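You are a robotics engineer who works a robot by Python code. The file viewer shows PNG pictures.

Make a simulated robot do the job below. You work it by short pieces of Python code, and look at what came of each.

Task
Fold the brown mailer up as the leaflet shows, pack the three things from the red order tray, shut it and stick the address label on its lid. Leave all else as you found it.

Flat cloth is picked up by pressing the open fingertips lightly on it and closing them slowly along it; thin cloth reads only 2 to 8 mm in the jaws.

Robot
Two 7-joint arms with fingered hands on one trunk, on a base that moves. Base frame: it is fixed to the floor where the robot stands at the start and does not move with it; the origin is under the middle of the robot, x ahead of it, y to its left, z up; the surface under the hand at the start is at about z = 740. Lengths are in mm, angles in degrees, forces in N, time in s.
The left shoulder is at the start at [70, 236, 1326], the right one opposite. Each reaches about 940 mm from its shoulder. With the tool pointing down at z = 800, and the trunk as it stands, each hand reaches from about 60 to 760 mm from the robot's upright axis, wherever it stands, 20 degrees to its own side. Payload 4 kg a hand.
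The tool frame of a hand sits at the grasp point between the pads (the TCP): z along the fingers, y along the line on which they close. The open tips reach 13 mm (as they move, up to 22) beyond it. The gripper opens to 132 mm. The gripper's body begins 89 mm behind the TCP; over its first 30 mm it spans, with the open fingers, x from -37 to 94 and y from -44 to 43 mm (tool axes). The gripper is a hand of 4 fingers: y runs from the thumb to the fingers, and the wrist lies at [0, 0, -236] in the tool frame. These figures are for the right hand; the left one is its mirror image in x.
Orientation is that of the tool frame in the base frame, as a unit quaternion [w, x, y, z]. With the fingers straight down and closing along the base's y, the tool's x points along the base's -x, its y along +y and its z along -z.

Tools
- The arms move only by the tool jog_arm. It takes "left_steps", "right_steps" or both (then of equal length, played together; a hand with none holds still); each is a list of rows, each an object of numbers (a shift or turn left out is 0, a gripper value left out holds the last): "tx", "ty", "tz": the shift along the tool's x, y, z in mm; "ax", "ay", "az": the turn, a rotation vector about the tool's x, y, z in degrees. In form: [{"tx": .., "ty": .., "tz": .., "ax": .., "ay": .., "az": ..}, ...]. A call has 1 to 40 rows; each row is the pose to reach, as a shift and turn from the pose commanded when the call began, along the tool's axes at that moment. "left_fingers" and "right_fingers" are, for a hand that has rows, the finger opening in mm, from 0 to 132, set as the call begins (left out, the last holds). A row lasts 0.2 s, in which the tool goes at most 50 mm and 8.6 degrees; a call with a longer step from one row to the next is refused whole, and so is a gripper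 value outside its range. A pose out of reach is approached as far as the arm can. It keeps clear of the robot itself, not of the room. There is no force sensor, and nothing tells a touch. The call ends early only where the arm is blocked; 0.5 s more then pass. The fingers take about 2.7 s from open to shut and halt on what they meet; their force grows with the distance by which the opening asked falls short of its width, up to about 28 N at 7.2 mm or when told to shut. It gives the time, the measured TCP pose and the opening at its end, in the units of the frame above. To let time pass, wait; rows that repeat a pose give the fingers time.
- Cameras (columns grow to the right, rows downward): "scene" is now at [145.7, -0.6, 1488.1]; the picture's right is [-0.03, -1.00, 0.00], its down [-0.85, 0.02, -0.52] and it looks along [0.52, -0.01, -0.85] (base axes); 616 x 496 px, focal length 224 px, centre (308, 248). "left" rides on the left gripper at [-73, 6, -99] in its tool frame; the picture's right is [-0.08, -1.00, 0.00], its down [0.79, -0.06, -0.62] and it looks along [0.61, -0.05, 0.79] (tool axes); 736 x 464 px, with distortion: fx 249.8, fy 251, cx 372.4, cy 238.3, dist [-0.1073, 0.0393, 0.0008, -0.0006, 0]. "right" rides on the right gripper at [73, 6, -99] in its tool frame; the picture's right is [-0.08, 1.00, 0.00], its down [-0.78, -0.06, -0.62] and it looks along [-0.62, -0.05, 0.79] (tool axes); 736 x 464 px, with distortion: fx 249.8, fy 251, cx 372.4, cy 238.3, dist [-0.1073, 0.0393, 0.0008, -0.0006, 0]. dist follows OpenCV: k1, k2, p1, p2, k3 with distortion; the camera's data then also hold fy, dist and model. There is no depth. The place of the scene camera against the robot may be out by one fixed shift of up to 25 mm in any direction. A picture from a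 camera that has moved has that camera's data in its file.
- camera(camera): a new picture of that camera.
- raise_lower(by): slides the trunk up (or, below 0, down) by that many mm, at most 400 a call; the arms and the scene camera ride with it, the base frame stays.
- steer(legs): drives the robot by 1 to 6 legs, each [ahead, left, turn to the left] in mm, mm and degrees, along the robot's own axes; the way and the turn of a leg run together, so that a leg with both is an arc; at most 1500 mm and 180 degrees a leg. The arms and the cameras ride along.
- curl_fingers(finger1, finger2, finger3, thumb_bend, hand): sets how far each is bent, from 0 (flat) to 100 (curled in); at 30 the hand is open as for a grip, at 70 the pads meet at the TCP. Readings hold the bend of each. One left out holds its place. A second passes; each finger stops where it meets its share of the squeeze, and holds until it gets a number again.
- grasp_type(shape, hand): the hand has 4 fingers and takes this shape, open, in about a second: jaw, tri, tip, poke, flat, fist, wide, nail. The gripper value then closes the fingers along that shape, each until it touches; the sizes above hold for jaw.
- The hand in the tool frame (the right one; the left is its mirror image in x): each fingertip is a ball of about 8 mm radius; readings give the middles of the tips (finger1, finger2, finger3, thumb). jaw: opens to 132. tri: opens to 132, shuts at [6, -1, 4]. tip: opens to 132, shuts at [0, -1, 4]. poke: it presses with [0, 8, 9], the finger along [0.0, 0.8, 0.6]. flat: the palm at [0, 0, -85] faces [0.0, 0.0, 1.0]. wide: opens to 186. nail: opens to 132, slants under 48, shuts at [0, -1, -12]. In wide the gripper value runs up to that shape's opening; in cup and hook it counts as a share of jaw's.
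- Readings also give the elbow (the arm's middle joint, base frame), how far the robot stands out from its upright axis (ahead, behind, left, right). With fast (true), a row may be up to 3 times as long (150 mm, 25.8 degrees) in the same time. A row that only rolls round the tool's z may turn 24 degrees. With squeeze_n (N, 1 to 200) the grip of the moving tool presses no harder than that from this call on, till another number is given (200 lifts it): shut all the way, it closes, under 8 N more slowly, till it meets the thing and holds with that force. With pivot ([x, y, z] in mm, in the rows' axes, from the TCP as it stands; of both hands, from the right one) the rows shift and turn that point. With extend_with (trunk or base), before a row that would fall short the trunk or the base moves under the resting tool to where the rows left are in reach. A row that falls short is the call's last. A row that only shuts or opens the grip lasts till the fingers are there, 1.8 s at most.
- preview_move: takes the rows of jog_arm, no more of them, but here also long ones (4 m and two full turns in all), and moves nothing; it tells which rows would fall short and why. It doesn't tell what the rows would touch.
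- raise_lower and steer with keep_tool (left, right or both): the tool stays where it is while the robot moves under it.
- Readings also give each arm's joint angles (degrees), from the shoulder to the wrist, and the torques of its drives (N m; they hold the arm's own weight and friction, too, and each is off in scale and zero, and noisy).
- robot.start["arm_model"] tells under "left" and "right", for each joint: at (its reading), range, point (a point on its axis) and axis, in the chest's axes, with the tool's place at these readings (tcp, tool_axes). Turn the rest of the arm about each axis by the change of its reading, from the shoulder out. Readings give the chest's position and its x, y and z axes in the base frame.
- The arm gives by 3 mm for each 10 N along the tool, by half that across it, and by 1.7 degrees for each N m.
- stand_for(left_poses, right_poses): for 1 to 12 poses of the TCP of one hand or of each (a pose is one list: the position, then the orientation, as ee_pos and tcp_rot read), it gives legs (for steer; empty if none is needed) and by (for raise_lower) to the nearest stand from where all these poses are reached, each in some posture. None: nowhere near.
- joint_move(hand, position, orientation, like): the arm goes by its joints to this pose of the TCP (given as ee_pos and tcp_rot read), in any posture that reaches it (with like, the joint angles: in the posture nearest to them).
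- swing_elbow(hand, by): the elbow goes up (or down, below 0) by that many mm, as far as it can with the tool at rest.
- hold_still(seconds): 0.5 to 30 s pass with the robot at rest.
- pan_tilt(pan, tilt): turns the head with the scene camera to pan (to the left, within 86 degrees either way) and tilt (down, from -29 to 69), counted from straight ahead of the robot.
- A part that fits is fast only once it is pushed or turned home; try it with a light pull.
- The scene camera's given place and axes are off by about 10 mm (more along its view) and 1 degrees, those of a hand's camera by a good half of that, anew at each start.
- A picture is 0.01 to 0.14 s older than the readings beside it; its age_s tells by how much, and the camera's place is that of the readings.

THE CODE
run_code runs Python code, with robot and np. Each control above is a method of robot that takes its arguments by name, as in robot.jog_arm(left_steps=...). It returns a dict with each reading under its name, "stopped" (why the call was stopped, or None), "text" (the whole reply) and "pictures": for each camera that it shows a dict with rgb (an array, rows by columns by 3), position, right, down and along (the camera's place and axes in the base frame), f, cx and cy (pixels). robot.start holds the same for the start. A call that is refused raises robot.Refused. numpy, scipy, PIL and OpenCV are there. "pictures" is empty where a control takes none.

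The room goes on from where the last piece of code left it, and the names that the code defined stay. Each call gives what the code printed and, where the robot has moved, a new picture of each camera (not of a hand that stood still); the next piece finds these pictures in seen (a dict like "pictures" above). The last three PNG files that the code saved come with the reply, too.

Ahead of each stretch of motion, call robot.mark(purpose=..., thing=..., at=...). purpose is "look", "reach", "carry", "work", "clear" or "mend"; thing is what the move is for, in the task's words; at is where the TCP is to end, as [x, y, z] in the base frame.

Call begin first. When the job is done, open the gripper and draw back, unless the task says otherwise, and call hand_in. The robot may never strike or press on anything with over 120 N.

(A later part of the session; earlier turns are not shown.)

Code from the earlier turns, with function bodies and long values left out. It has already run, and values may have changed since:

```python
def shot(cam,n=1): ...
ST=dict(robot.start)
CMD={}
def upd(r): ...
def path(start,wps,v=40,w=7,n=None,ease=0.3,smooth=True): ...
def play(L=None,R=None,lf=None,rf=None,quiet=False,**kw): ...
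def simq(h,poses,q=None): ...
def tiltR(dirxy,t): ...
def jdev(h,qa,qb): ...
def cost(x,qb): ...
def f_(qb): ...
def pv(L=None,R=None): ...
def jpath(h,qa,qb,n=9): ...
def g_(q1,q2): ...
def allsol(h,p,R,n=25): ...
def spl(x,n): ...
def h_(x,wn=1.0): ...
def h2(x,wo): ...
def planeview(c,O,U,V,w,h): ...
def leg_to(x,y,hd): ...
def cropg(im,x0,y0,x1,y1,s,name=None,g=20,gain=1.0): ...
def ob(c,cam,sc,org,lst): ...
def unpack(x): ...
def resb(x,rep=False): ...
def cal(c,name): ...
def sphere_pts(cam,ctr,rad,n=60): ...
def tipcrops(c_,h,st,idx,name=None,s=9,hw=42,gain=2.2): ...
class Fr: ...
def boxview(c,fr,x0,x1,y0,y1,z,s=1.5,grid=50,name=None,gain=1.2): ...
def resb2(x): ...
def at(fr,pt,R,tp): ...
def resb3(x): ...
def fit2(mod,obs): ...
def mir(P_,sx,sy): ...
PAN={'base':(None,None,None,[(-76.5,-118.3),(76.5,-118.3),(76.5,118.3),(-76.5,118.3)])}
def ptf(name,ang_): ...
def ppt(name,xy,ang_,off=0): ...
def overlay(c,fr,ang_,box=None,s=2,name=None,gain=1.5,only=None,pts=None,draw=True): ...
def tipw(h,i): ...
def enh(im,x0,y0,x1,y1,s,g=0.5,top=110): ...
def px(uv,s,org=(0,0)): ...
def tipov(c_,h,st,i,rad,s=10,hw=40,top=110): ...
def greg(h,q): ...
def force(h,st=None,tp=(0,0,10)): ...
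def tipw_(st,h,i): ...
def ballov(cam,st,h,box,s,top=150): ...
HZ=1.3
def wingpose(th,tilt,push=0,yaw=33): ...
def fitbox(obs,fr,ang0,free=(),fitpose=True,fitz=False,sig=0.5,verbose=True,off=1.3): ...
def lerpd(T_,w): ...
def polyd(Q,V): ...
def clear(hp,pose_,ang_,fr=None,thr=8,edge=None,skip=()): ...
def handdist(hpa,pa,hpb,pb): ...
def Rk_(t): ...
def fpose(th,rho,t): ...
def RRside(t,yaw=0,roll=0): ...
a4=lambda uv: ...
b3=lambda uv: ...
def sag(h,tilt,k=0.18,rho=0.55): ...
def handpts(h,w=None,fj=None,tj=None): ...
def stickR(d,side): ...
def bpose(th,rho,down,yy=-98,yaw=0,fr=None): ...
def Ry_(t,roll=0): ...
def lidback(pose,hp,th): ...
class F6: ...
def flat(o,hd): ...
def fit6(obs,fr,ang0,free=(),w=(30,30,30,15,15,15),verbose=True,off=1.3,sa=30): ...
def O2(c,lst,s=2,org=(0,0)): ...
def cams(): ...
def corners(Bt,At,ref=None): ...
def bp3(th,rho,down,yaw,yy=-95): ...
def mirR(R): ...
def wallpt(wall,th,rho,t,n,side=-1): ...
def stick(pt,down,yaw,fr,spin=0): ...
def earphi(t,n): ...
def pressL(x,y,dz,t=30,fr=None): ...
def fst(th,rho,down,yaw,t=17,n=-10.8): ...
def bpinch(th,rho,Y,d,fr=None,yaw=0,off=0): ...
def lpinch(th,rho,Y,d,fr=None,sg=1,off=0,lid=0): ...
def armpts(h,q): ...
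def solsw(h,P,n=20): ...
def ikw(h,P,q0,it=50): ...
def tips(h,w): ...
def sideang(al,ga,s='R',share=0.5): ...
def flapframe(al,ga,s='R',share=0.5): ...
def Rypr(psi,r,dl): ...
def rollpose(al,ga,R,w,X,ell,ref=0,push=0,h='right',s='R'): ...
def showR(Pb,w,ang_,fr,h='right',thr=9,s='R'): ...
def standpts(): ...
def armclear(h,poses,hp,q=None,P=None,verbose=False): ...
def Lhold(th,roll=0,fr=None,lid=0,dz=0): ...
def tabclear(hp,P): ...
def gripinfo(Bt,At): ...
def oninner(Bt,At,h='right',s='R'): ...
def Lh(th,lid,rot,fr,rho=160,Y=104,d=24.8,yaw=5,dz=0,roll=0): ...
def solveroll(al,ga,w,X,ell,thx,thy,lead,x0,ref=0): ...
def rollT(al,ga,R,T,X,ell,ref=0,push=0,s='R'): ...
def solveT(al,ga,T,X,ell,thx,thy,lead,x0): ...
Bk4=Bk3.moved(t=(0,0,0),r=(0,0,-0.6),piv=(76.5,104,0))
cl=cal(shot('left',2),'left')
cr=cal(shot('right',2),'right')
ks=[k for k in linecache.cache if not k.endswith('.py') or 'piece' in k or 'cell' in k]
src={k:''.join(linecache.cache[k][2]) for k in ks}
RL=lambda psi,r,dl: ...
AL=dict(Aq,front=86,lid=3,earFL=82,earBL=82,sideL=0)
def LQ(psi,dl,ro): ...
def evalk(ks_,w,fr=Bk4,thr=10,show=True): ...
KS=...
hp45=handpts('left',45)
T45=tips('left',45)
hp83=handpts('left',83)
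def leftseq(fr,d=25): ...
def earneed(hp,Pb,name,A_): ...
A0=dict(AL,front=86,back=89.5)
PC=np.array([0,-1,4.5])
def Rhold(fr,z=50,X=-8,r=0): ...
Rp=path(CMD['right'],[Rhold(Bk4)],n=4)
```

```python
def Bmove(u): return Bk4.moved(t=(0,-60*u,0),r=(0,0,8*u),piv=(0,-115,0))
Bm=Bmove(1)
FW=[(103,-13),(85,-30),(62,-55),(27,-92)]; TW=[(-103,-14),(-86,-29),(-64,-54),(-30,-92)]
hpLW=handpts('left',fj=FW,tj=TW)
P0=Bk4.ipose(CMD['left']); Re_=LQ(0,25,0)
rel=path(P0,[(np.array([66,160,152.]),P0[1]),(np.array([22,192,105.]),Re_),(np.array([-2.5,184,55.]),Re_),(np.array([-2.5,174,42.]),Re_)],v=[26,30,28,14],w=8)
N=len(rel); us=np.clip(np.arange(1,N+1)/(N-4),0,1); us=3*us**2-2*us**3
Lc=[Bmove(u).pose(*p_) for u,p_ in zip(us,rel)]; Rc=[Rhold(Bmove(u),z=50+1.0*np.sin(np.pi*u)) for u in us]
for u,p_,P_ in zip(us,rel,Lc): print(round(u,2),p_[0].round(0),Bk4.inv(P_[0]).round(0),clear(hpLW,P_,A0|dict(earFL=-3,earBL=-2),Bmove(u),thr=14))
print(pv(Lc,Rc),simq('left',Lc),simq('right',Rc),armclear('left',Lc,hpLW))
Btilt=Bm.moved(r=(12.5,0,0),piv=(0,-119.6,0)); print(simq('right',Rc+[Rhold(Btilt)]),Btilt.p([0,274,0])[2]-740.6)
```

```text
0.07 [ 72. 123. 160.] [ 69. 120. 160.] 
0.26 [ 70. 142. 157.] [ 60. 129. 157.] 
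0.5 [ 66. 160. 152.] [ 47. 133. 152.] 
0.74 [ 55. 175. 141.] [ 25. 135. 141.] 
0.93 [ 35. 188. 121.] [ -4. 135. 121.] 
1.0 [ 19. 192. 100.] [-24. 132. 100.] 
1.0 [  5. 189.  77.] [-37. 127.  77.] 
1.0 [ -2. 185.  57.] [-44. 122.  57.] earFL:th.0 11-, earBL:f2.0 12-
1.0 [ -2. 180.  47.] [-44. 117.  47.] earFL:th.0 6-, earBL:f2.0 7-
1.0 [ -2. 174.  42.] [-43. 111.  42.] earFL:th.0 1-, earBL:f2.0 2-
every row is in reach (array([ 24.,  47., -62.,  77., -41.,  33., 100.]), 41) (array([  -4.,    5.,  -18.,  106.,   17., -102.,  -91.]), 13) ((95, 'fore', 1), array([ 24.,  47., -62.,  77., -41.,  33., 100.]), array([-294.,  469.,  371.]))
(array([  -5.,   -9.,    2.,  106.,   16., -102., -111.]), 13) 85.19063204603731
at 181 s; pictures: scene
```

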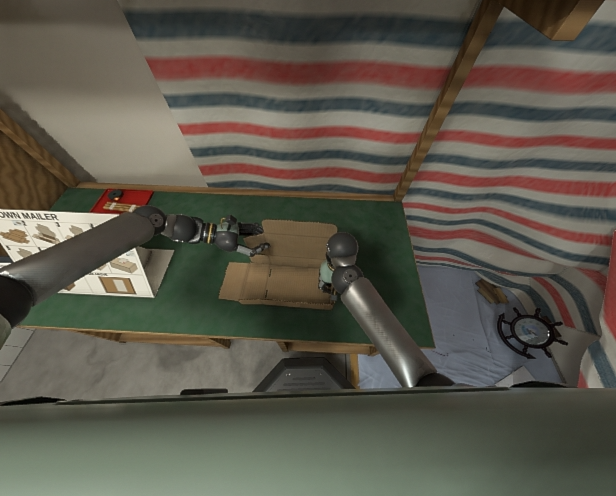

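```python
robot.mark(purpose='clear',thing='brown mailer: lid',at=[float(x) for x in CMD['left'][0]])
r=upd(robot.grasp_type(shape='wide',hand='left')); print(ST['left_fingertips'],ST['left_bend'],ST['left_gripper_width'])
robot.mark(purpose='carry',thing='brown mailer: slide it clear of the leaflet, left hand to the left ears',at=[float(x) for x in Rc[6][0]])
r=play(Lc[:7],Rc[:7],squeeze_n=200)
print(ST['right_fingertips'],Bm.R.T@force('right')[0])
cl=cal(r['pictures']['left'],'left'); cl=cal(shot('left',2),'left'); cr=cal(shot('right',2),'right'); cs=cal(shot('scene',2),'scene')
A0=dict(A0,earFL=-3,earBL=-2,lid=2)
overlay(cl,Bm,A0,name='a.png',gain=1.4); overlay(cr,Bm,A0,name='b.png',gain=1.4);
```

```text
[[-23.4, 96.1, -6.8], [0.5, 97.5, -8.4], [22.4, 94.2, -6.5], [0.5, -95.8, -10.3]] [9.0, 7.0, 10.0, 33.0] 150.5
left pos [ 458.5 -285.6  818.7] err [-0.4  1.   1.4] rot err [-0.1  0.2 -0.1] w 184.8 q [ 28.  54. -66.  85. -36.  34. 107.]
right pos [ 386.1 -582.2  796.6] err [ 0.  -1.2  1.5] rot err [-0.1  0.1  0. ] w 7.1 q [  -4.    6.  -19.  107.   21. -102.  -93.]
[[23.0, 10.0, 5.3], [-0.2, 7.4, 5.6], [-23.4, 8.6, 4.3], [0.5, -12.8, 1.5]] [ 0.   1.7 -1.7]
Traceback (most recent call last):
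  File "code163", line 6, in <module>
    cl=cal(r['pictures']['left'],'left'); cl=cal(shot('left',2),'left'); cr=cal(shot('right',2),'right'); cs=cal(shot('scene',2),'scene')
           ~~~~~~~~~~~~~^^^^^^^^
KeyError: 'left'
at 184 s; pictures: scene, right, left
```

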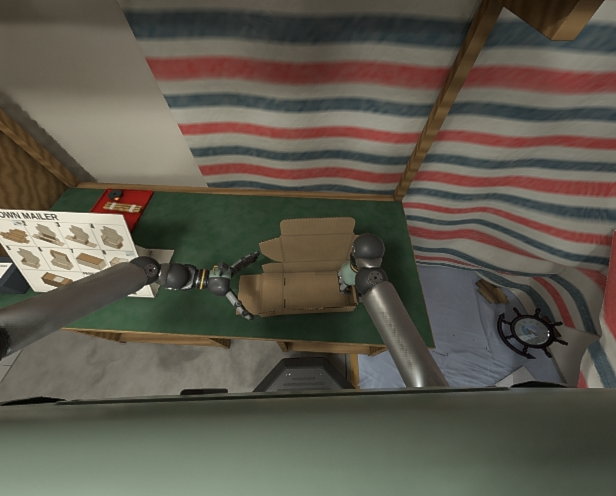

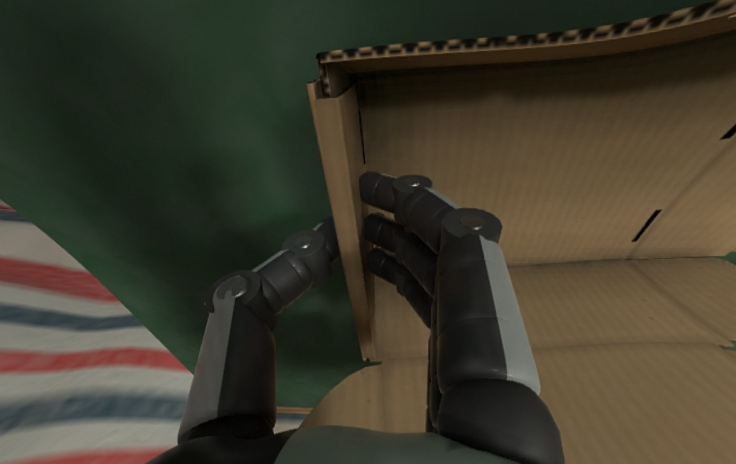

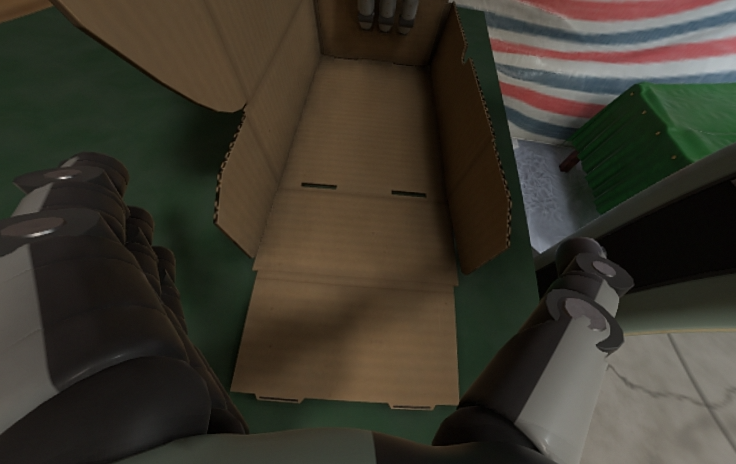

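```python
cl=cal(shot('left',2),'left'); cr=cal(shot('right',2),'right'); cs=cal(shot('scene',2),'scene')
A0=dict(A0,earFL=-3,earBL=-2,lid=2)
overlay(cl,Bm,A0,name='a.png',gain=1.4); overlay(cr,Bm,A0,name='b.png',gain=1.4); overlay(cs,Bm,A0,box=(200,180,420,350),s=6,name='c.png',gain=1.2)
print(ST['left_fingertips'],ST['left_bend'])
```

```text
[[-23.0, 102.0, -12.1], [0.4, 101.9, -11.8], [22.7, 101.0, -11.6], [0.1, -103.4, -16.3]] [3.0, 2.0, 3.0, 0.0]
at 184 s; pictures: a.png, b.png, c.png
```

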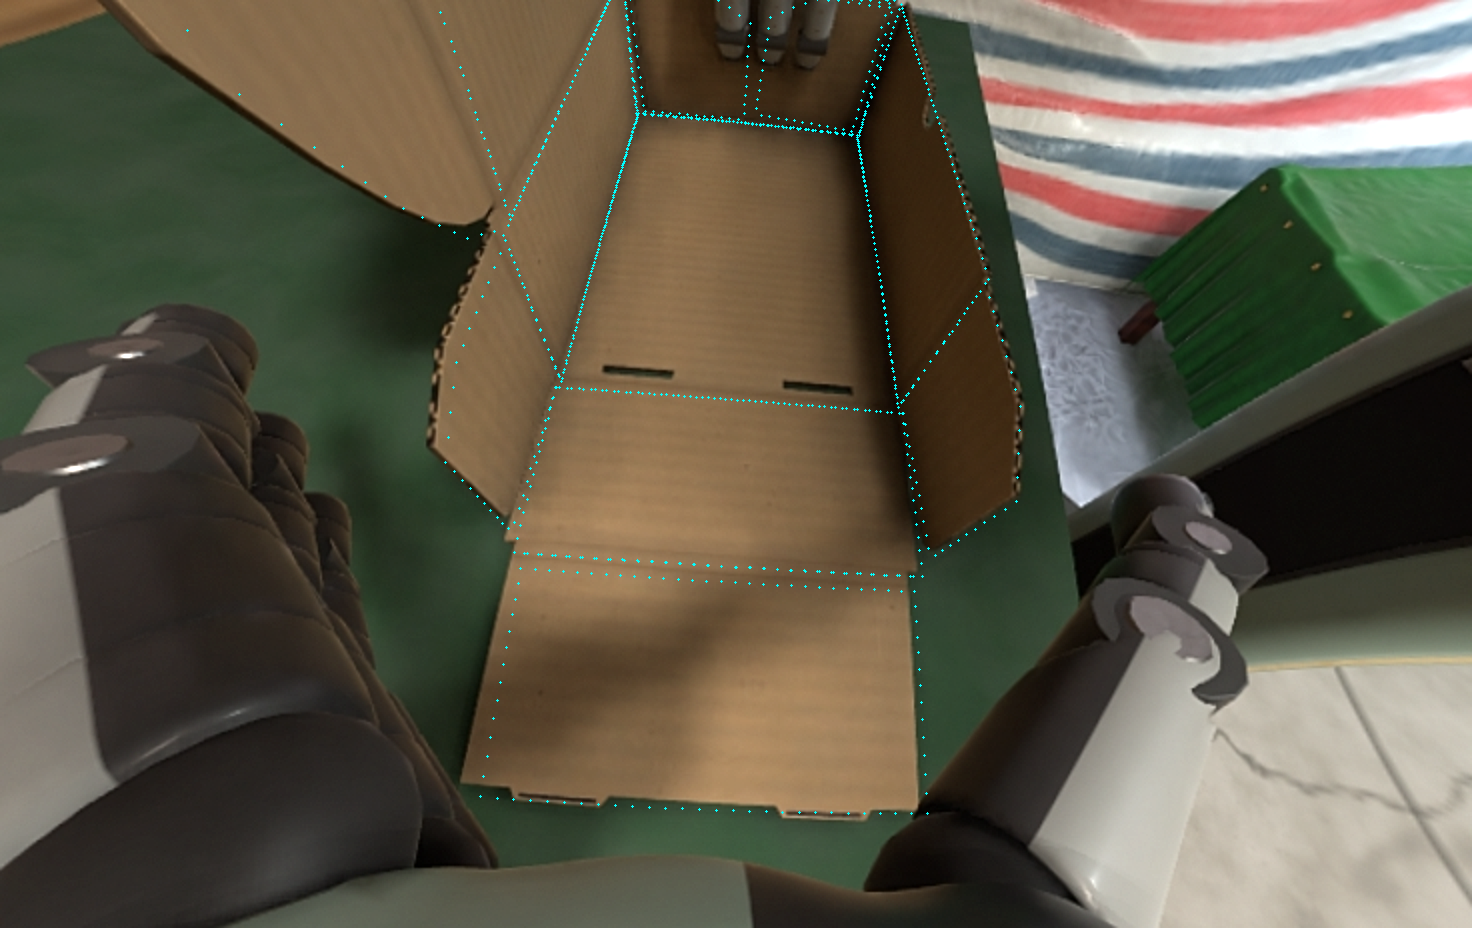

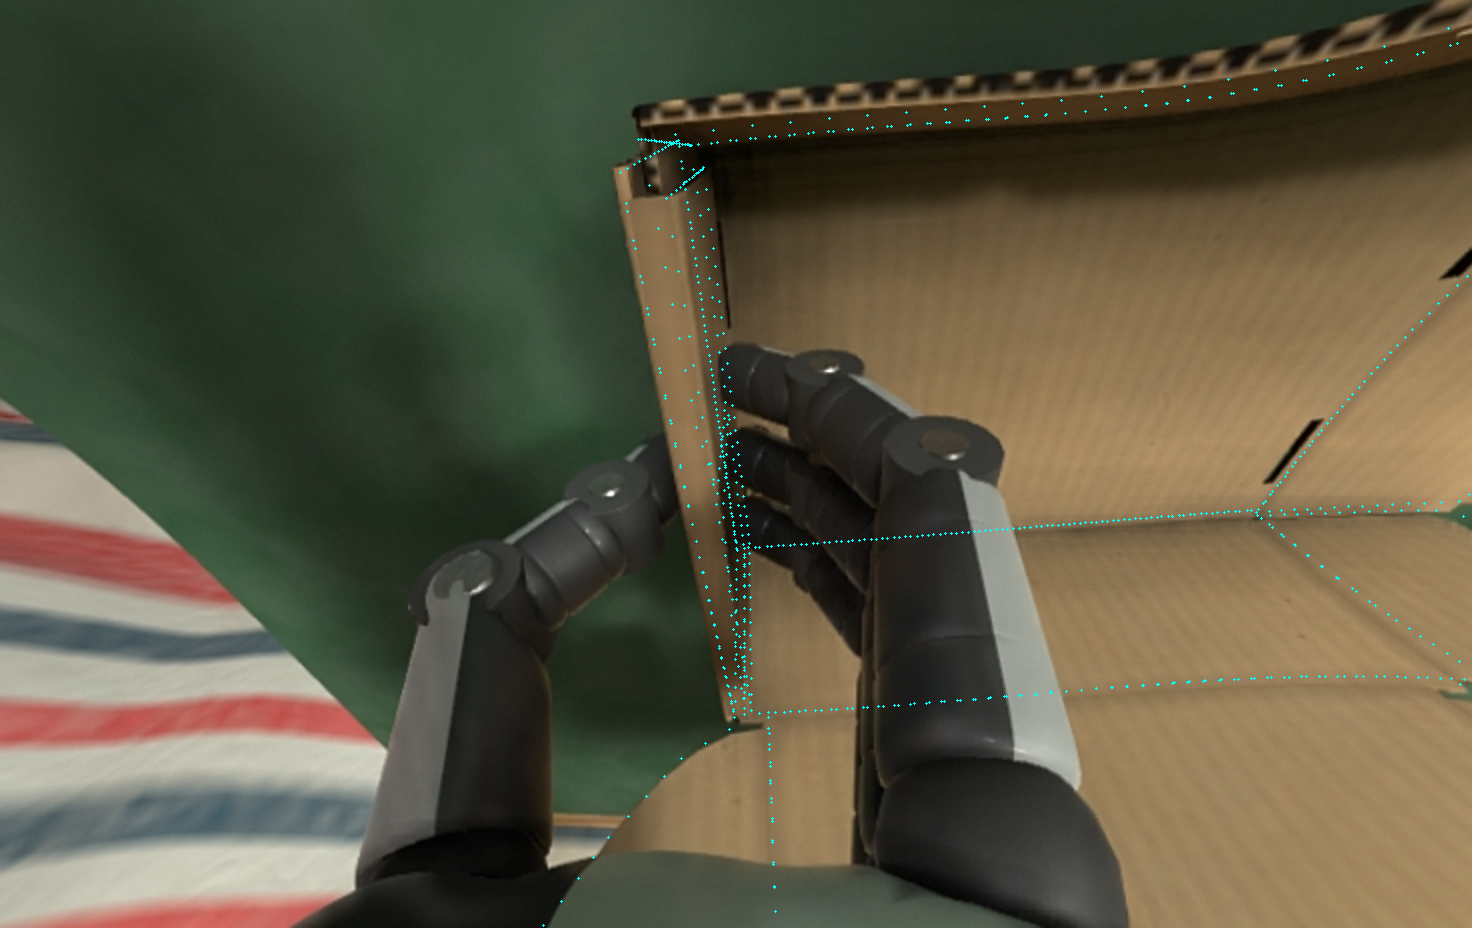

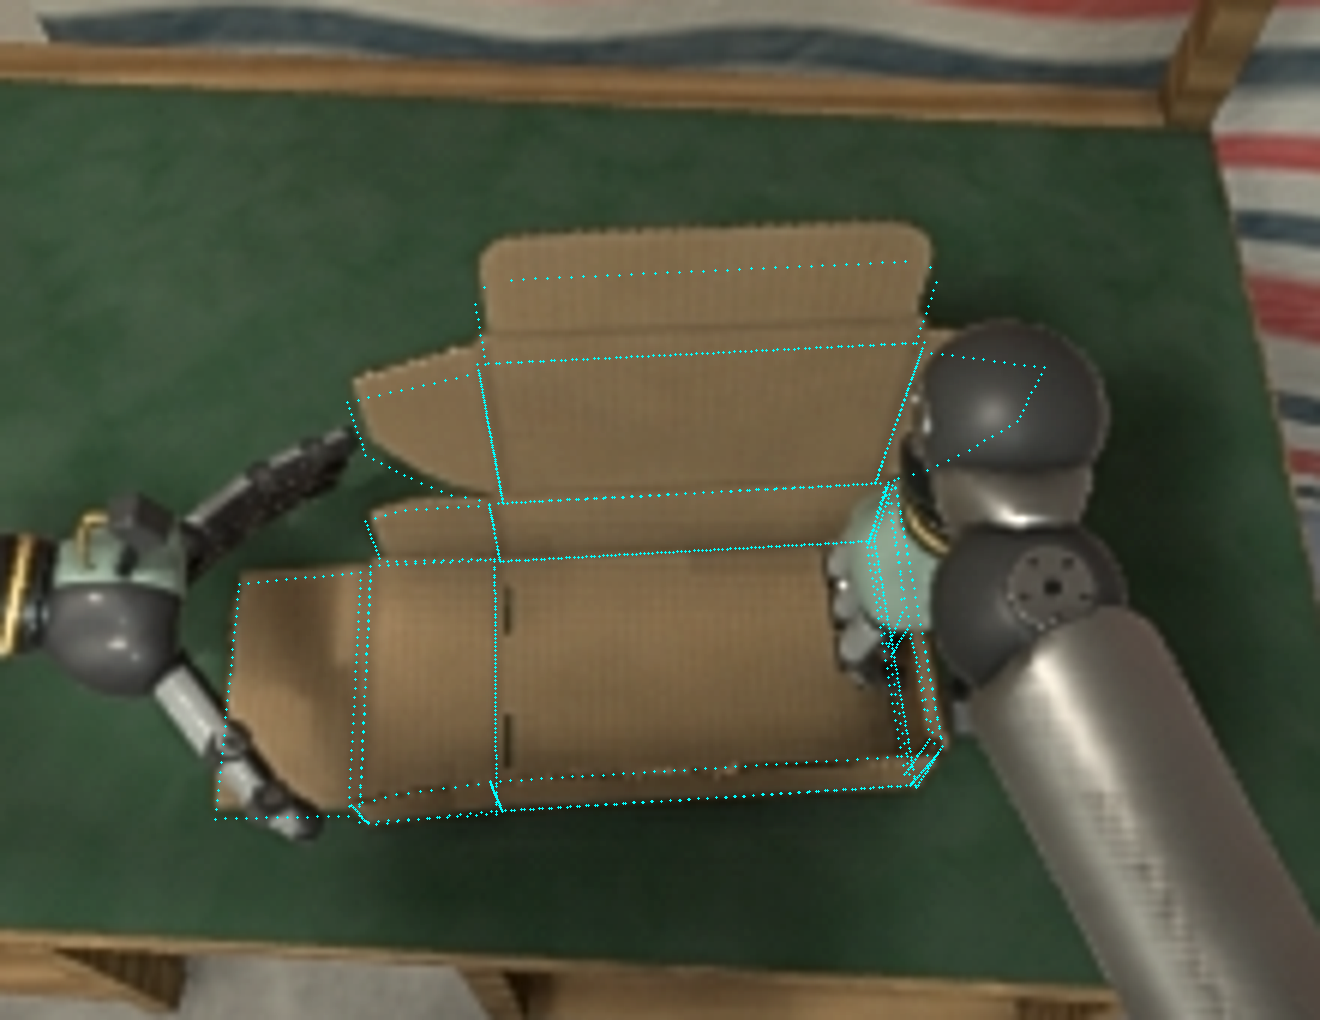

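```python
obs=O2(cl,[('base',(56.6,112),(603,369)),('base',(24.7,112),(674,374)),('base',(-24.7,112),(783,384)),('base',(-56.6,112),(853,390)),('innerL',(71,273.7),(462,781)),('innerL',(-71,273.7),(918,809)),('earBL',(134.4,188),(431,443),0),('earFL',(-134.4,188),(1018,492),0),('sideL',(78,194.3),(505,540)),('sideL',(-78,194.3),(918,570))])
obs+=O2(cr,[('base',(56.6,112),(1268,482)),('base',(24.7,112),(1318,421)),('front',(-152,-115),(637,114),0)])
obs+=O2(cs,[('wingL',(272.8,173.4),(352,382)),('base',(40.65,112),(507,611)),('base',(-40.65,112),(507,740))],6,(200,180))
Bt,At=fit6(obs,Bm,A0,free=('front','back','lid','earFL','earBL'),w=(30,30,1,.3,.3,15))
Bm2=flat([Bt.o[0],Bt.o[1],740.6],Bt.hd); print(Bm.inv(Bm2.p([0,180,0])))
```

```text
shift [-0.1, -2.4, 1.5, 0.2, 0.1, -1.0] {'front': 85.2, 'back': 93.3, 'lid': -8.1, 'earFL': -4.6, 'earBL': -5.9} 
res [-0.2, -0.3, -0.1, 0.1, 0.4, 0.1, 0.2, 0.5, 0.4, 1.3, -0.3, 1.0, -0.0, 0.1, -0.0, 1.3, -0.2, -0.6, 0.0, 0.6, -1.0, 1.4, 0.1, -0.7, -6.7, 0.1, 0.9, 0.1, 0.6, -0.2, 0.4, 0.4]
[  3.1 177.6   0. ]
at 184 s; pictures: none, as the robot has not moved
```

```python
Pe=Bm2.pose(np.array([-1.5,177,43.]),Re_)
La=path(CMD['left'],[Bm2.pose(np.array([-1,185,56.]),Re_),Pe],v=[20,12],w=8)
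print(len(La),pv(La))
robot.mark(purpose='reach',thing='brown mailer: left ears',at=[float(x) for x in Pe[0]])
r=play(La); print(Bm2.R.T@force('left')[0],ST['left_bend'])
robot.mark(purpose='work',thing='brown mailer: fold both left ears in',at=[float(x) for x in Bm2.p([-2,80,43])])
r=upd(robot.curl_fingers(hand='left',finger1=45,finger2=45,finger3=45,thumb_bend=46))
print(ST['left_bend'],ST['left_fingertips'],Bm2.inv(np.array([tipw('left',i) for i in range(4)])).round(1).tolist(),Bm2.R.T@force('left')[0])
cl=cal(shot('left',2),'left'); overlay(cl,Bm2,dict(A0,earFL=36,earBL=42),name='a.png',gain=1.4);
```

```text
3 every row is in reach
left pos [ 451.8 -300.   786.9] err [-0.5  0.1  3.3] rot err [-0.3  0.3  0.3] w 184.8 q [ 29.  49. -71.  78. -34.  36. 105.]
[ 0.7 -0.1 -1.9] [3.0, 2.0, 3.0, 0.0]
[37.0, 36.0, 35.0, 31.0] [[-23.0, 62.1, 9.2], [0.2, 64.7, 7.3], [23.7, 66.2, 7.1], [0.5, -75.0, 4.4]] [[59.9, 159.6, 62.0], [62.4, 171.0, 41.7], [63.8, 181.0, 20.4], [-77.3, 173.1, 43.2]] [ 1.3  0.9 -0.7]
at 187 s; pictures: scene, left, a.png
```

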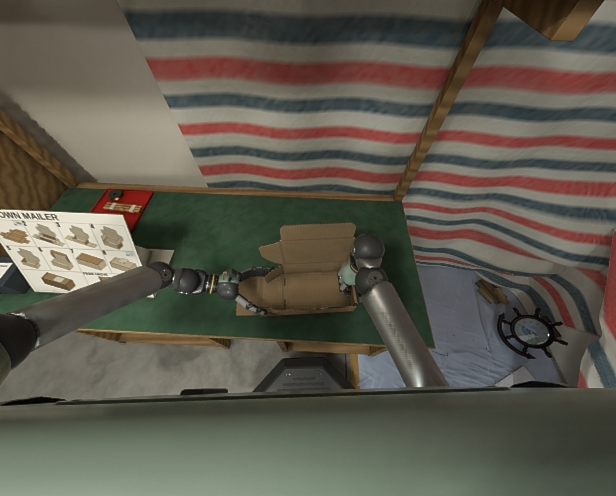

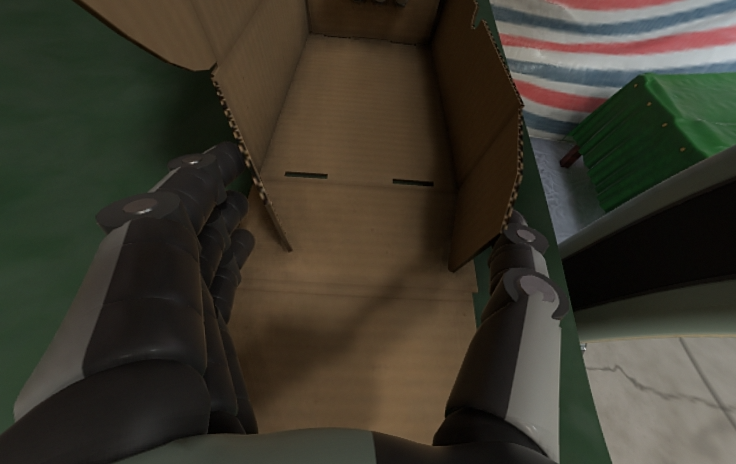

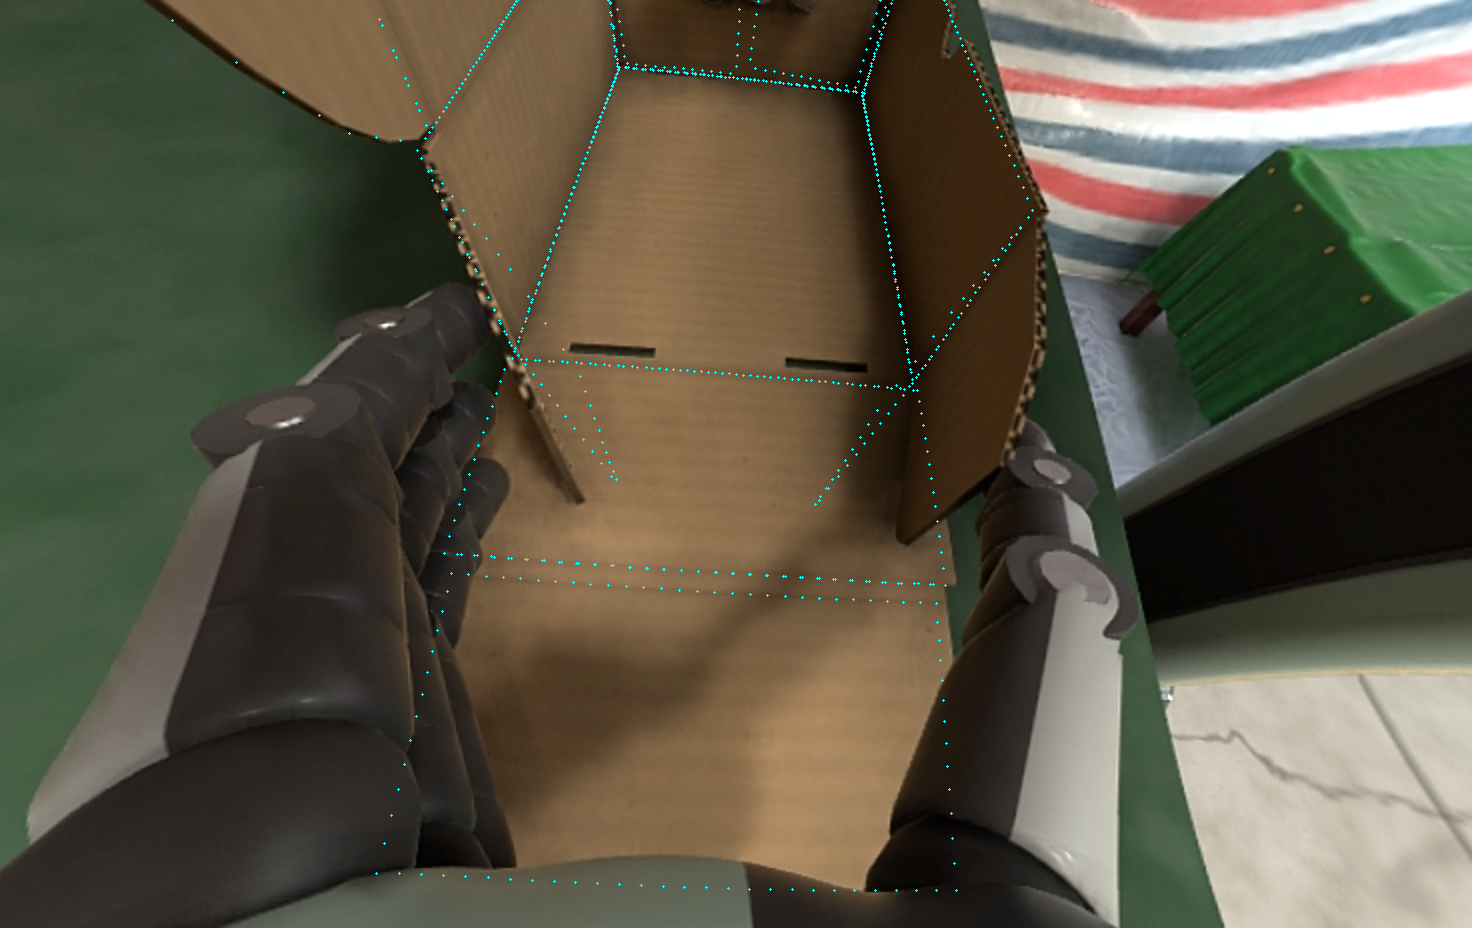

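```python
r=upd(robot.camera(camera='left')); print(r['text'][:900])
cl=cal(shot('left',2),'left'); overlay(cl,Bm2,dict(A0,earFL=36,earBL=42),name='a.png',gain=1.4);
```

```text
taken
at 187 s; pictures: a.png
```

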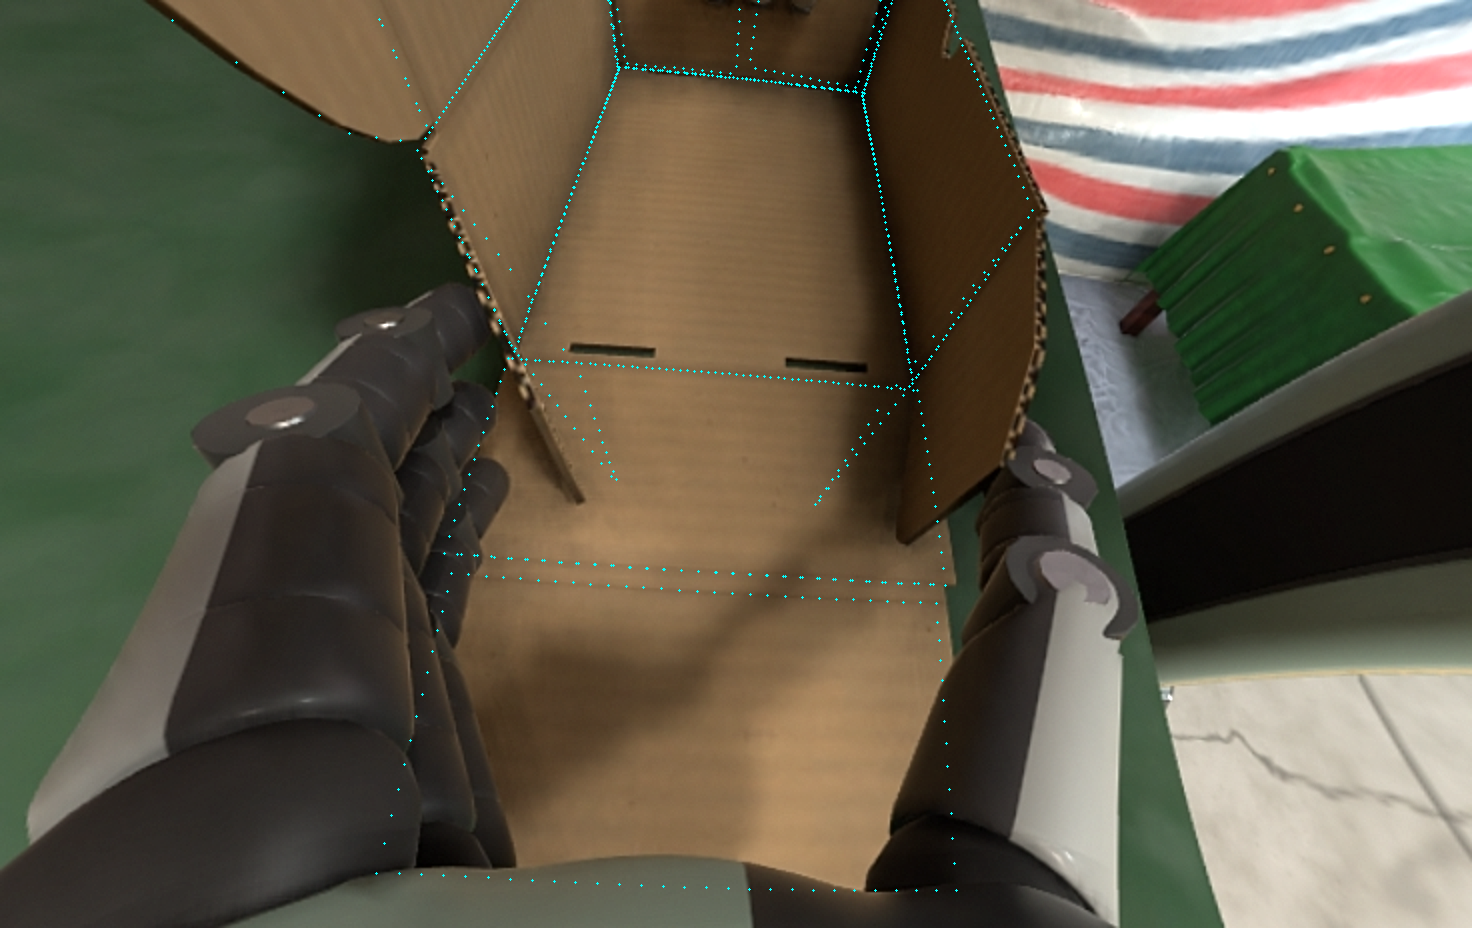

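```python
r=upd(robot.curl_fingers(hand='left',finger1=45,finger2=45,finger3=45,thumb_bend=46))
print(ST['clock'],ST['left_bend'],ST['left_fingertips'],Bm2.inv(np.array([tipw('left',i) for i in range(4)])).round(1).tolist(),Bm2.R.T@force('left')[0])
cl=cal(shot('left',2),'left'); overlay(cl,Bm2,dict(A0,earFL=36,earBL=42),name='a.png',gain=1.4);
```

```text
187.9 [34.0, 40.0, 43.0, 36.0] [[-23.3, 66.6, 4.9], [-0.1, 56.8, 6.1], [23.1, 53.6, 5.4], [-0.8, -70.6, 2.2]] [[64.1, 163.1, 63.7], [54.2, 171.7, 42.1], [50.8, 182.0, 21.3], [-73.2, 174.3, 44.9]] [ 1.2 -1.2 -3.1]
at 188 s; pictures: scene, a.png
```

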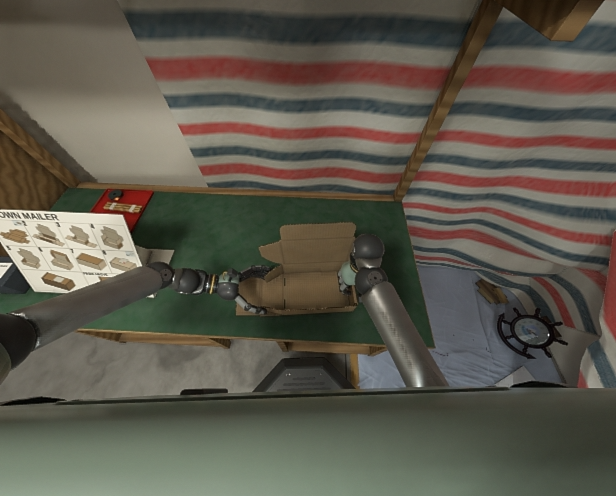

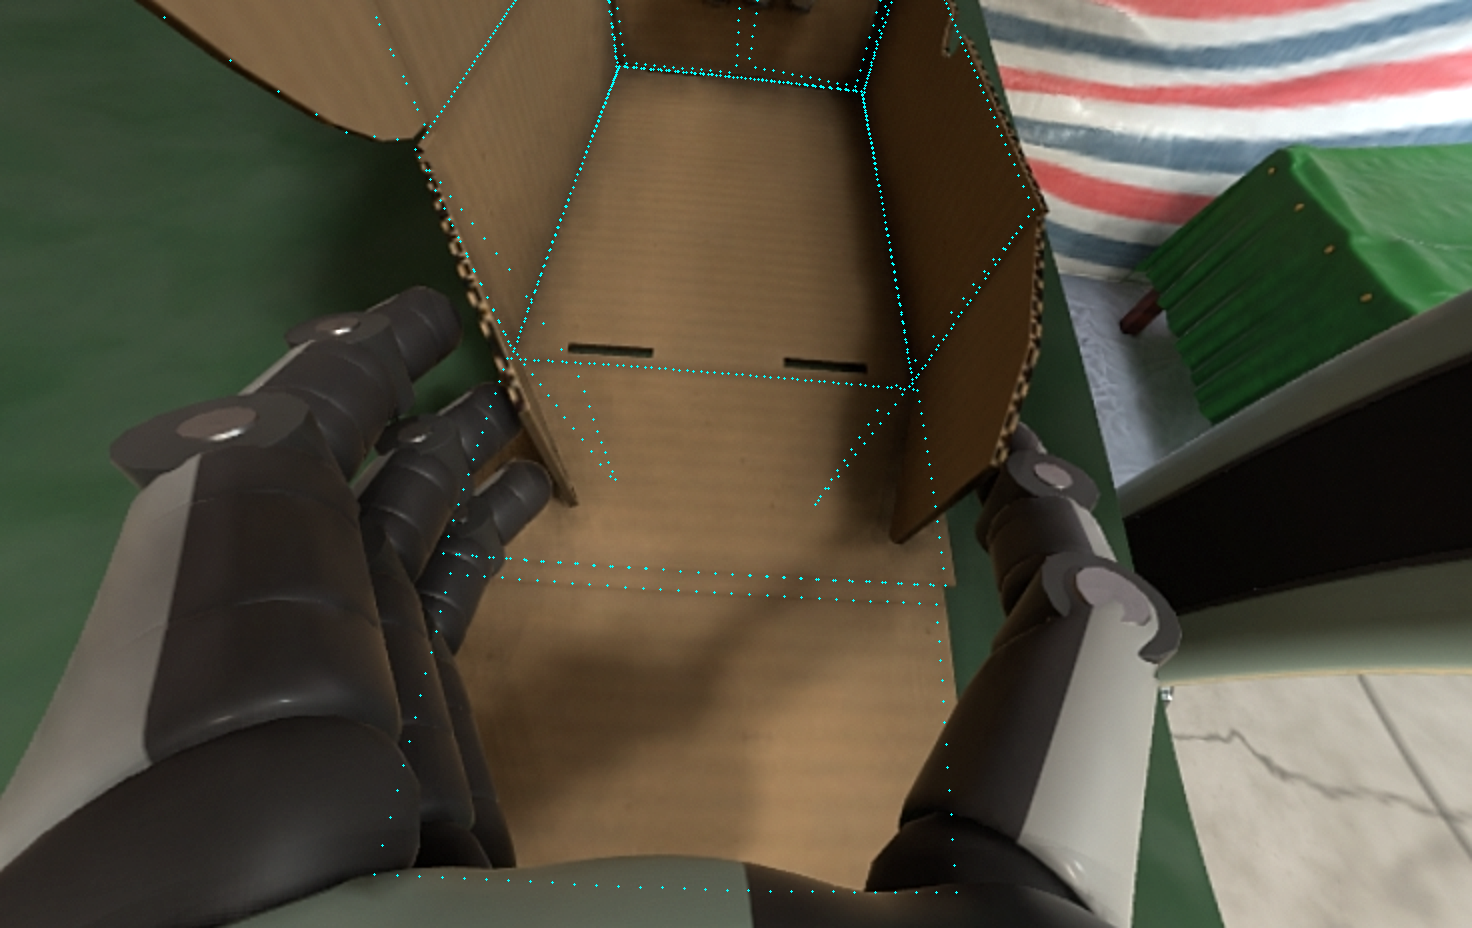

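```python
Lb=path(CMD['left'],[Bm2.pose(np.array([-2,160,43.]),Re_),Bm2.pose(np.array([-2,128,43.]),Re_)],v=[5,9],w=8,ease=0.1)
print(len(Lb))
r=play(Lb,lf=86)
print(ST['clock'],ST['left_bend'],ST['left_fingertips'],Bm2.inv(np.array([tipw('left',i) for i in range(4)])).round(1).tolist(),Bm2.R.T@force('left')[0],Bm2.R.T@force('right')[0])
cl=cal(shot('left',1),'left'); overlay(cl,Bm2,dict(A0,earFL=90,earBL=105),name='a.png',gain=1.4);
```

```text
8
left pos [ 441.2 -347.5  784.9] err [-0.1  0.4  1.3] rot err [-0.2  0.3  0.1] w 78.2 q [ 28.  45. -70.  80. -34.  30. 107.]
189.9 [46.0, 45.0, 45.0, 48.0] [[-23.3, 47.2, 6.0], [0.8, 47.5, 5.6], [23.2, 49.0, 6.1], [0.1, -47.5, 4.3]] [[45.1, 113.2, 62.8], [45.3, 123.7, 41.0], [46.7, 132.6, 20.5], [-49.7, 124.4, 42.6]] [-0.2  2.8 -1.2] [ 1.  -0.2 -3.5]
at 190 s; pictures: scene, left, a.png
```

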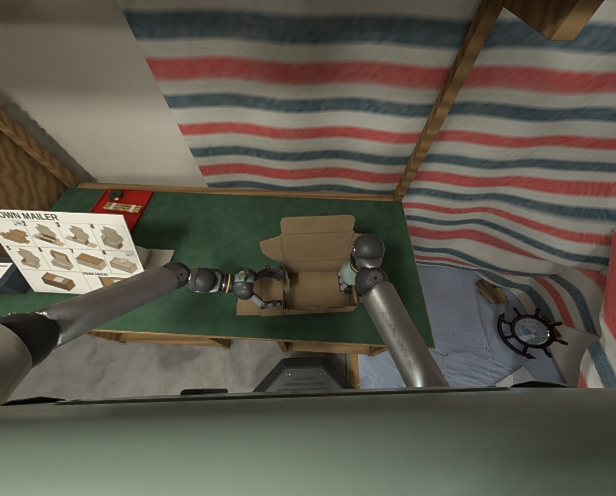

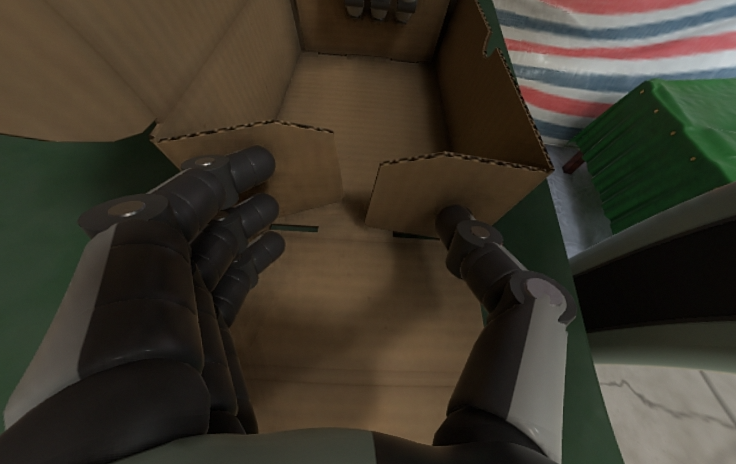

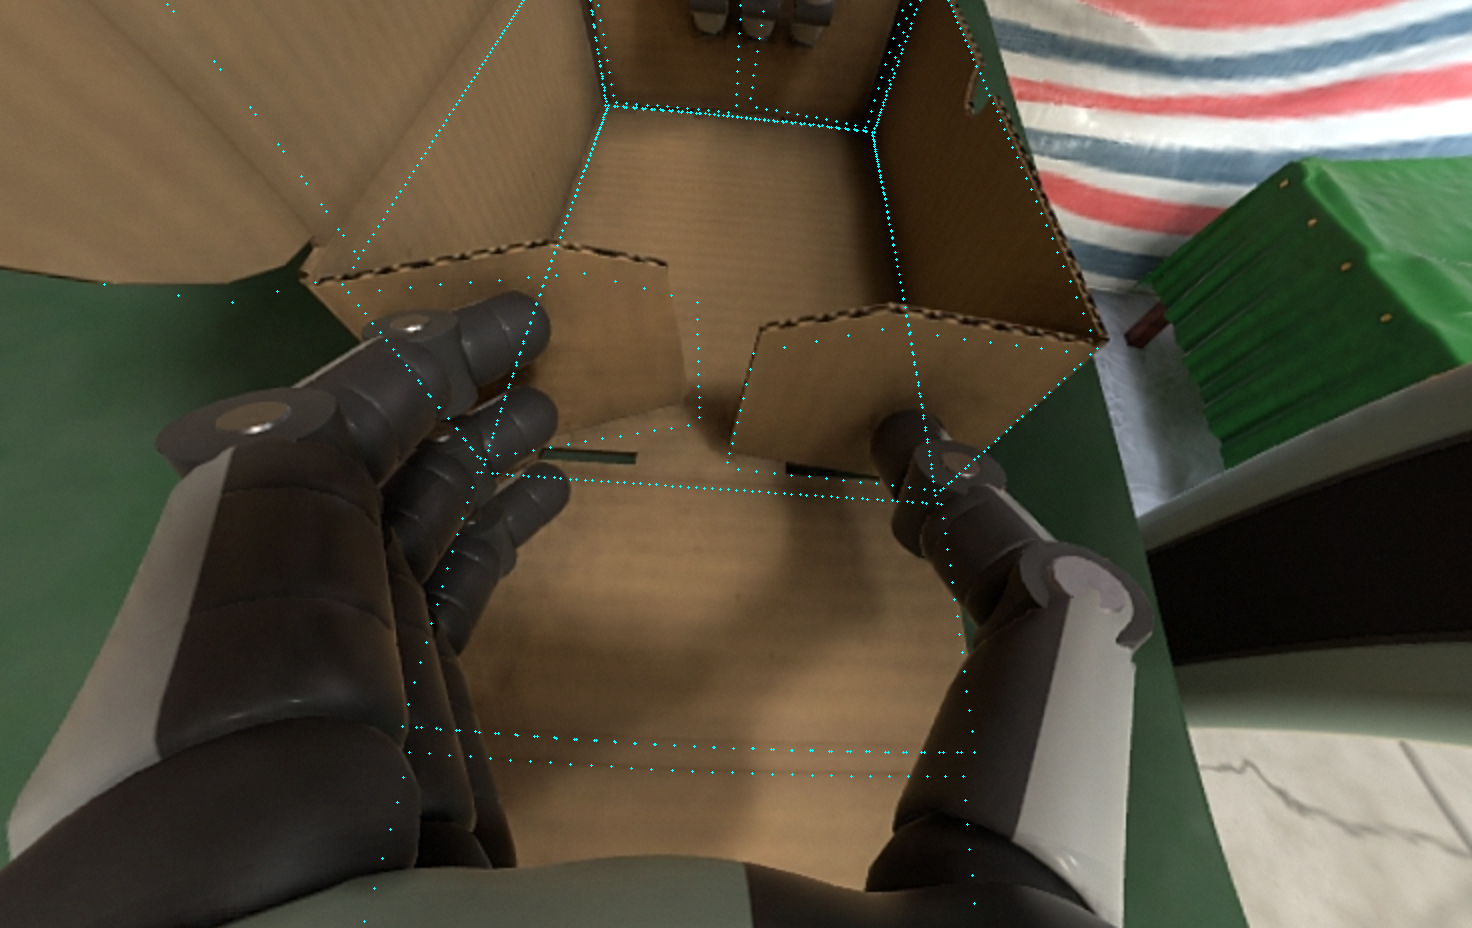

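```python
Lb=path(CMD['left'],[Bm2.pose(np.array([-2,78,44.]),Re_)],v=10,w=8)
r=play(Lb,lf=86)
print(ST['clock'],ST['left_bend'],ST['left_fingertips'],Bm2.inv(np.array([tipw('left',i) for i in range(4)])).round(1).tolist(),Bm2.R.T@force('left')[0],Bm2.R.T@force('right')[0])
cl=cal(shot('left',1),'left'); overlay(cl,Bm2,dict(A0,earFL=158,earBL=160),name='a.png',gain=1.4);
```

```text
left pos [ 429.8 -396.8  787. ] err [-0.8 -0.1  2.4] rot err [-0.3  0.3  0.3] w 83.9 q [ 28.  40. -70.  81. -33.  25. 108.]
191.5 [45.0, 44.0, 45.0, 45.0] [[-23.0, 49.4, 5.9], [0.3, 49.7, 6.2], [23.1, 50.1, 5.9], [-0.1, -50.7, 4.4]] [[46.8, 63.0, 64.6], [47.0, 72.5, 43.3], [47.2, 82.3, 22.7], [-53.4, 73.4, 44.9]] [ 0.4  0.4 -2. ] [ 0.6  1.5 -4.3]
at 192 s; pictures: scene, left, a.png
```

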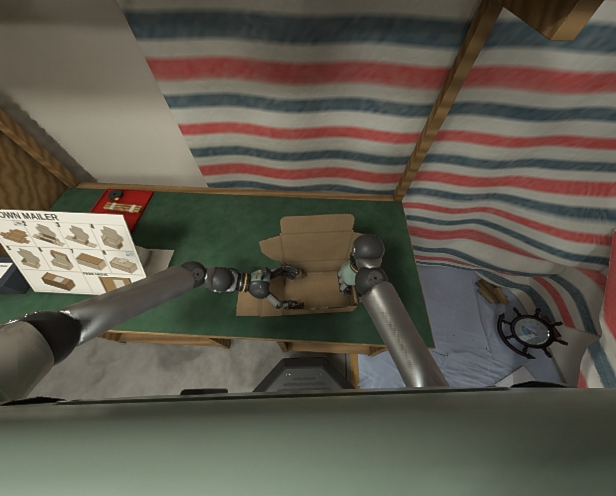

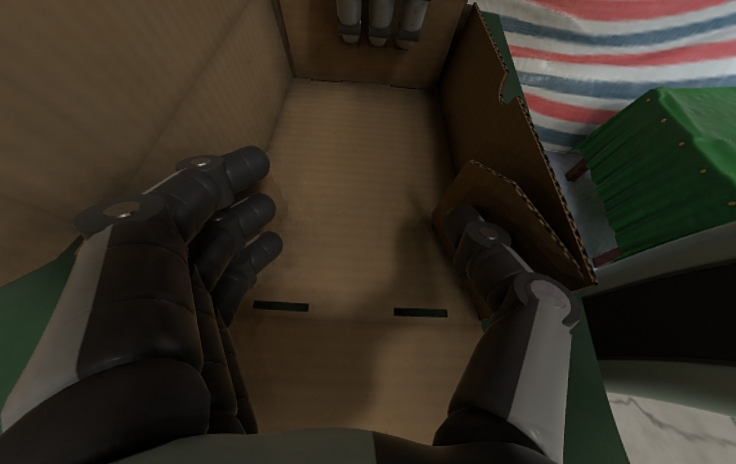

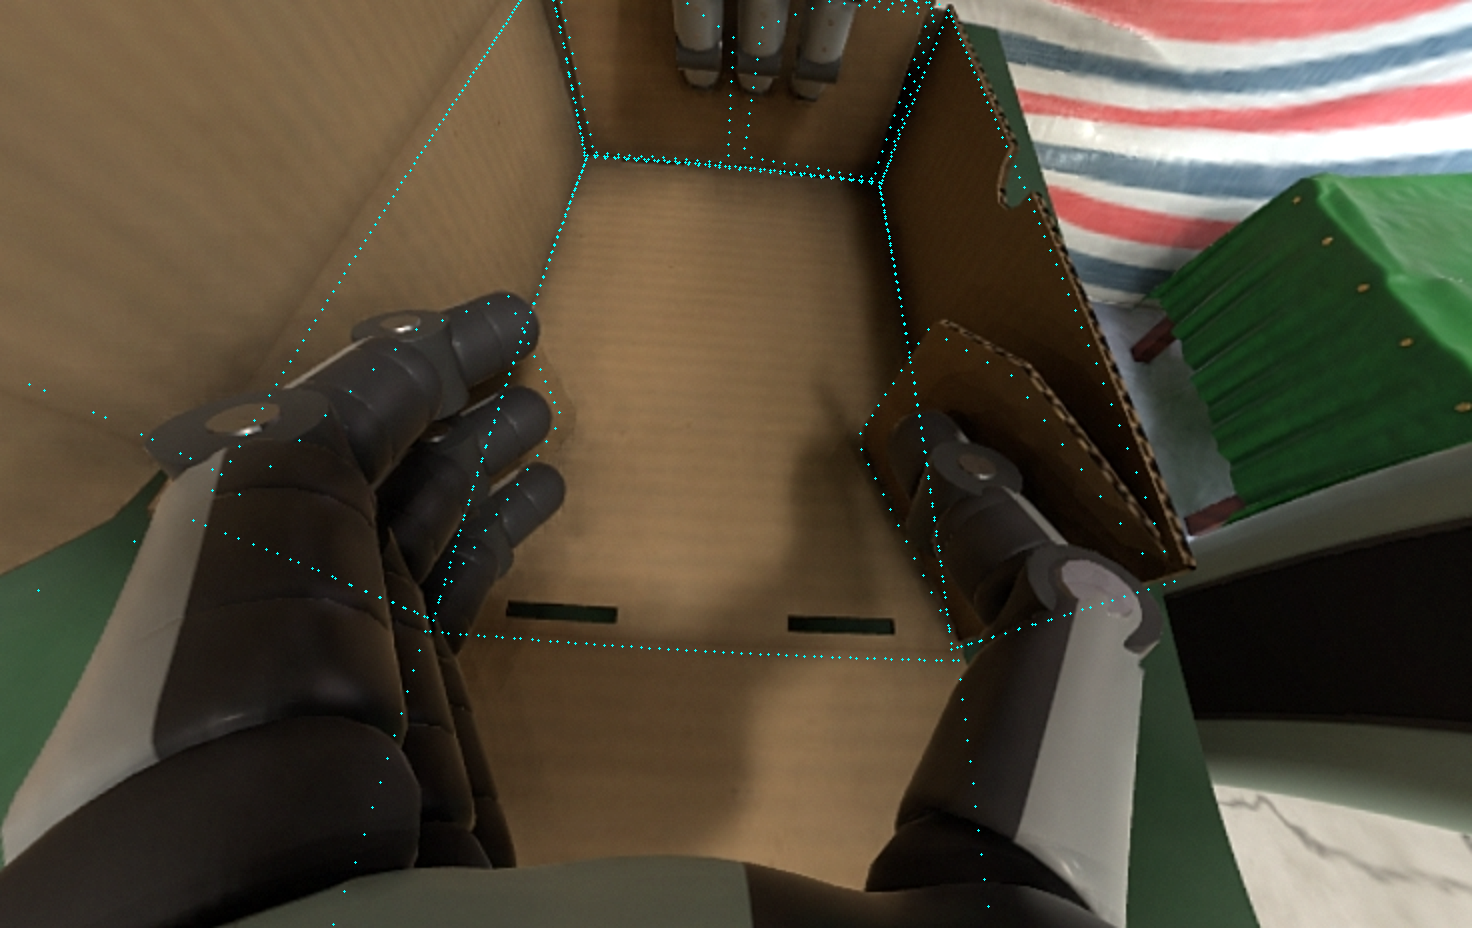

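```python
cl=cal(shot('left',4),'left')
im=overlay(cl,Bm2,dict(A0,earFL=158,earBL=156,back=87,front=85),box=(200,120,340,330),s=5,name='a.png',gain=2.6)
cr=cal(shot('right',3),'right'); overlay(cr,Bm2,dict(A0,earFL=158,earBL=156,back=87,front=85),box=(520,80,736,400),s=4,name='b.png',gain=1.6);
```

```text
at 192 s; pictures: a.png, b.png
```

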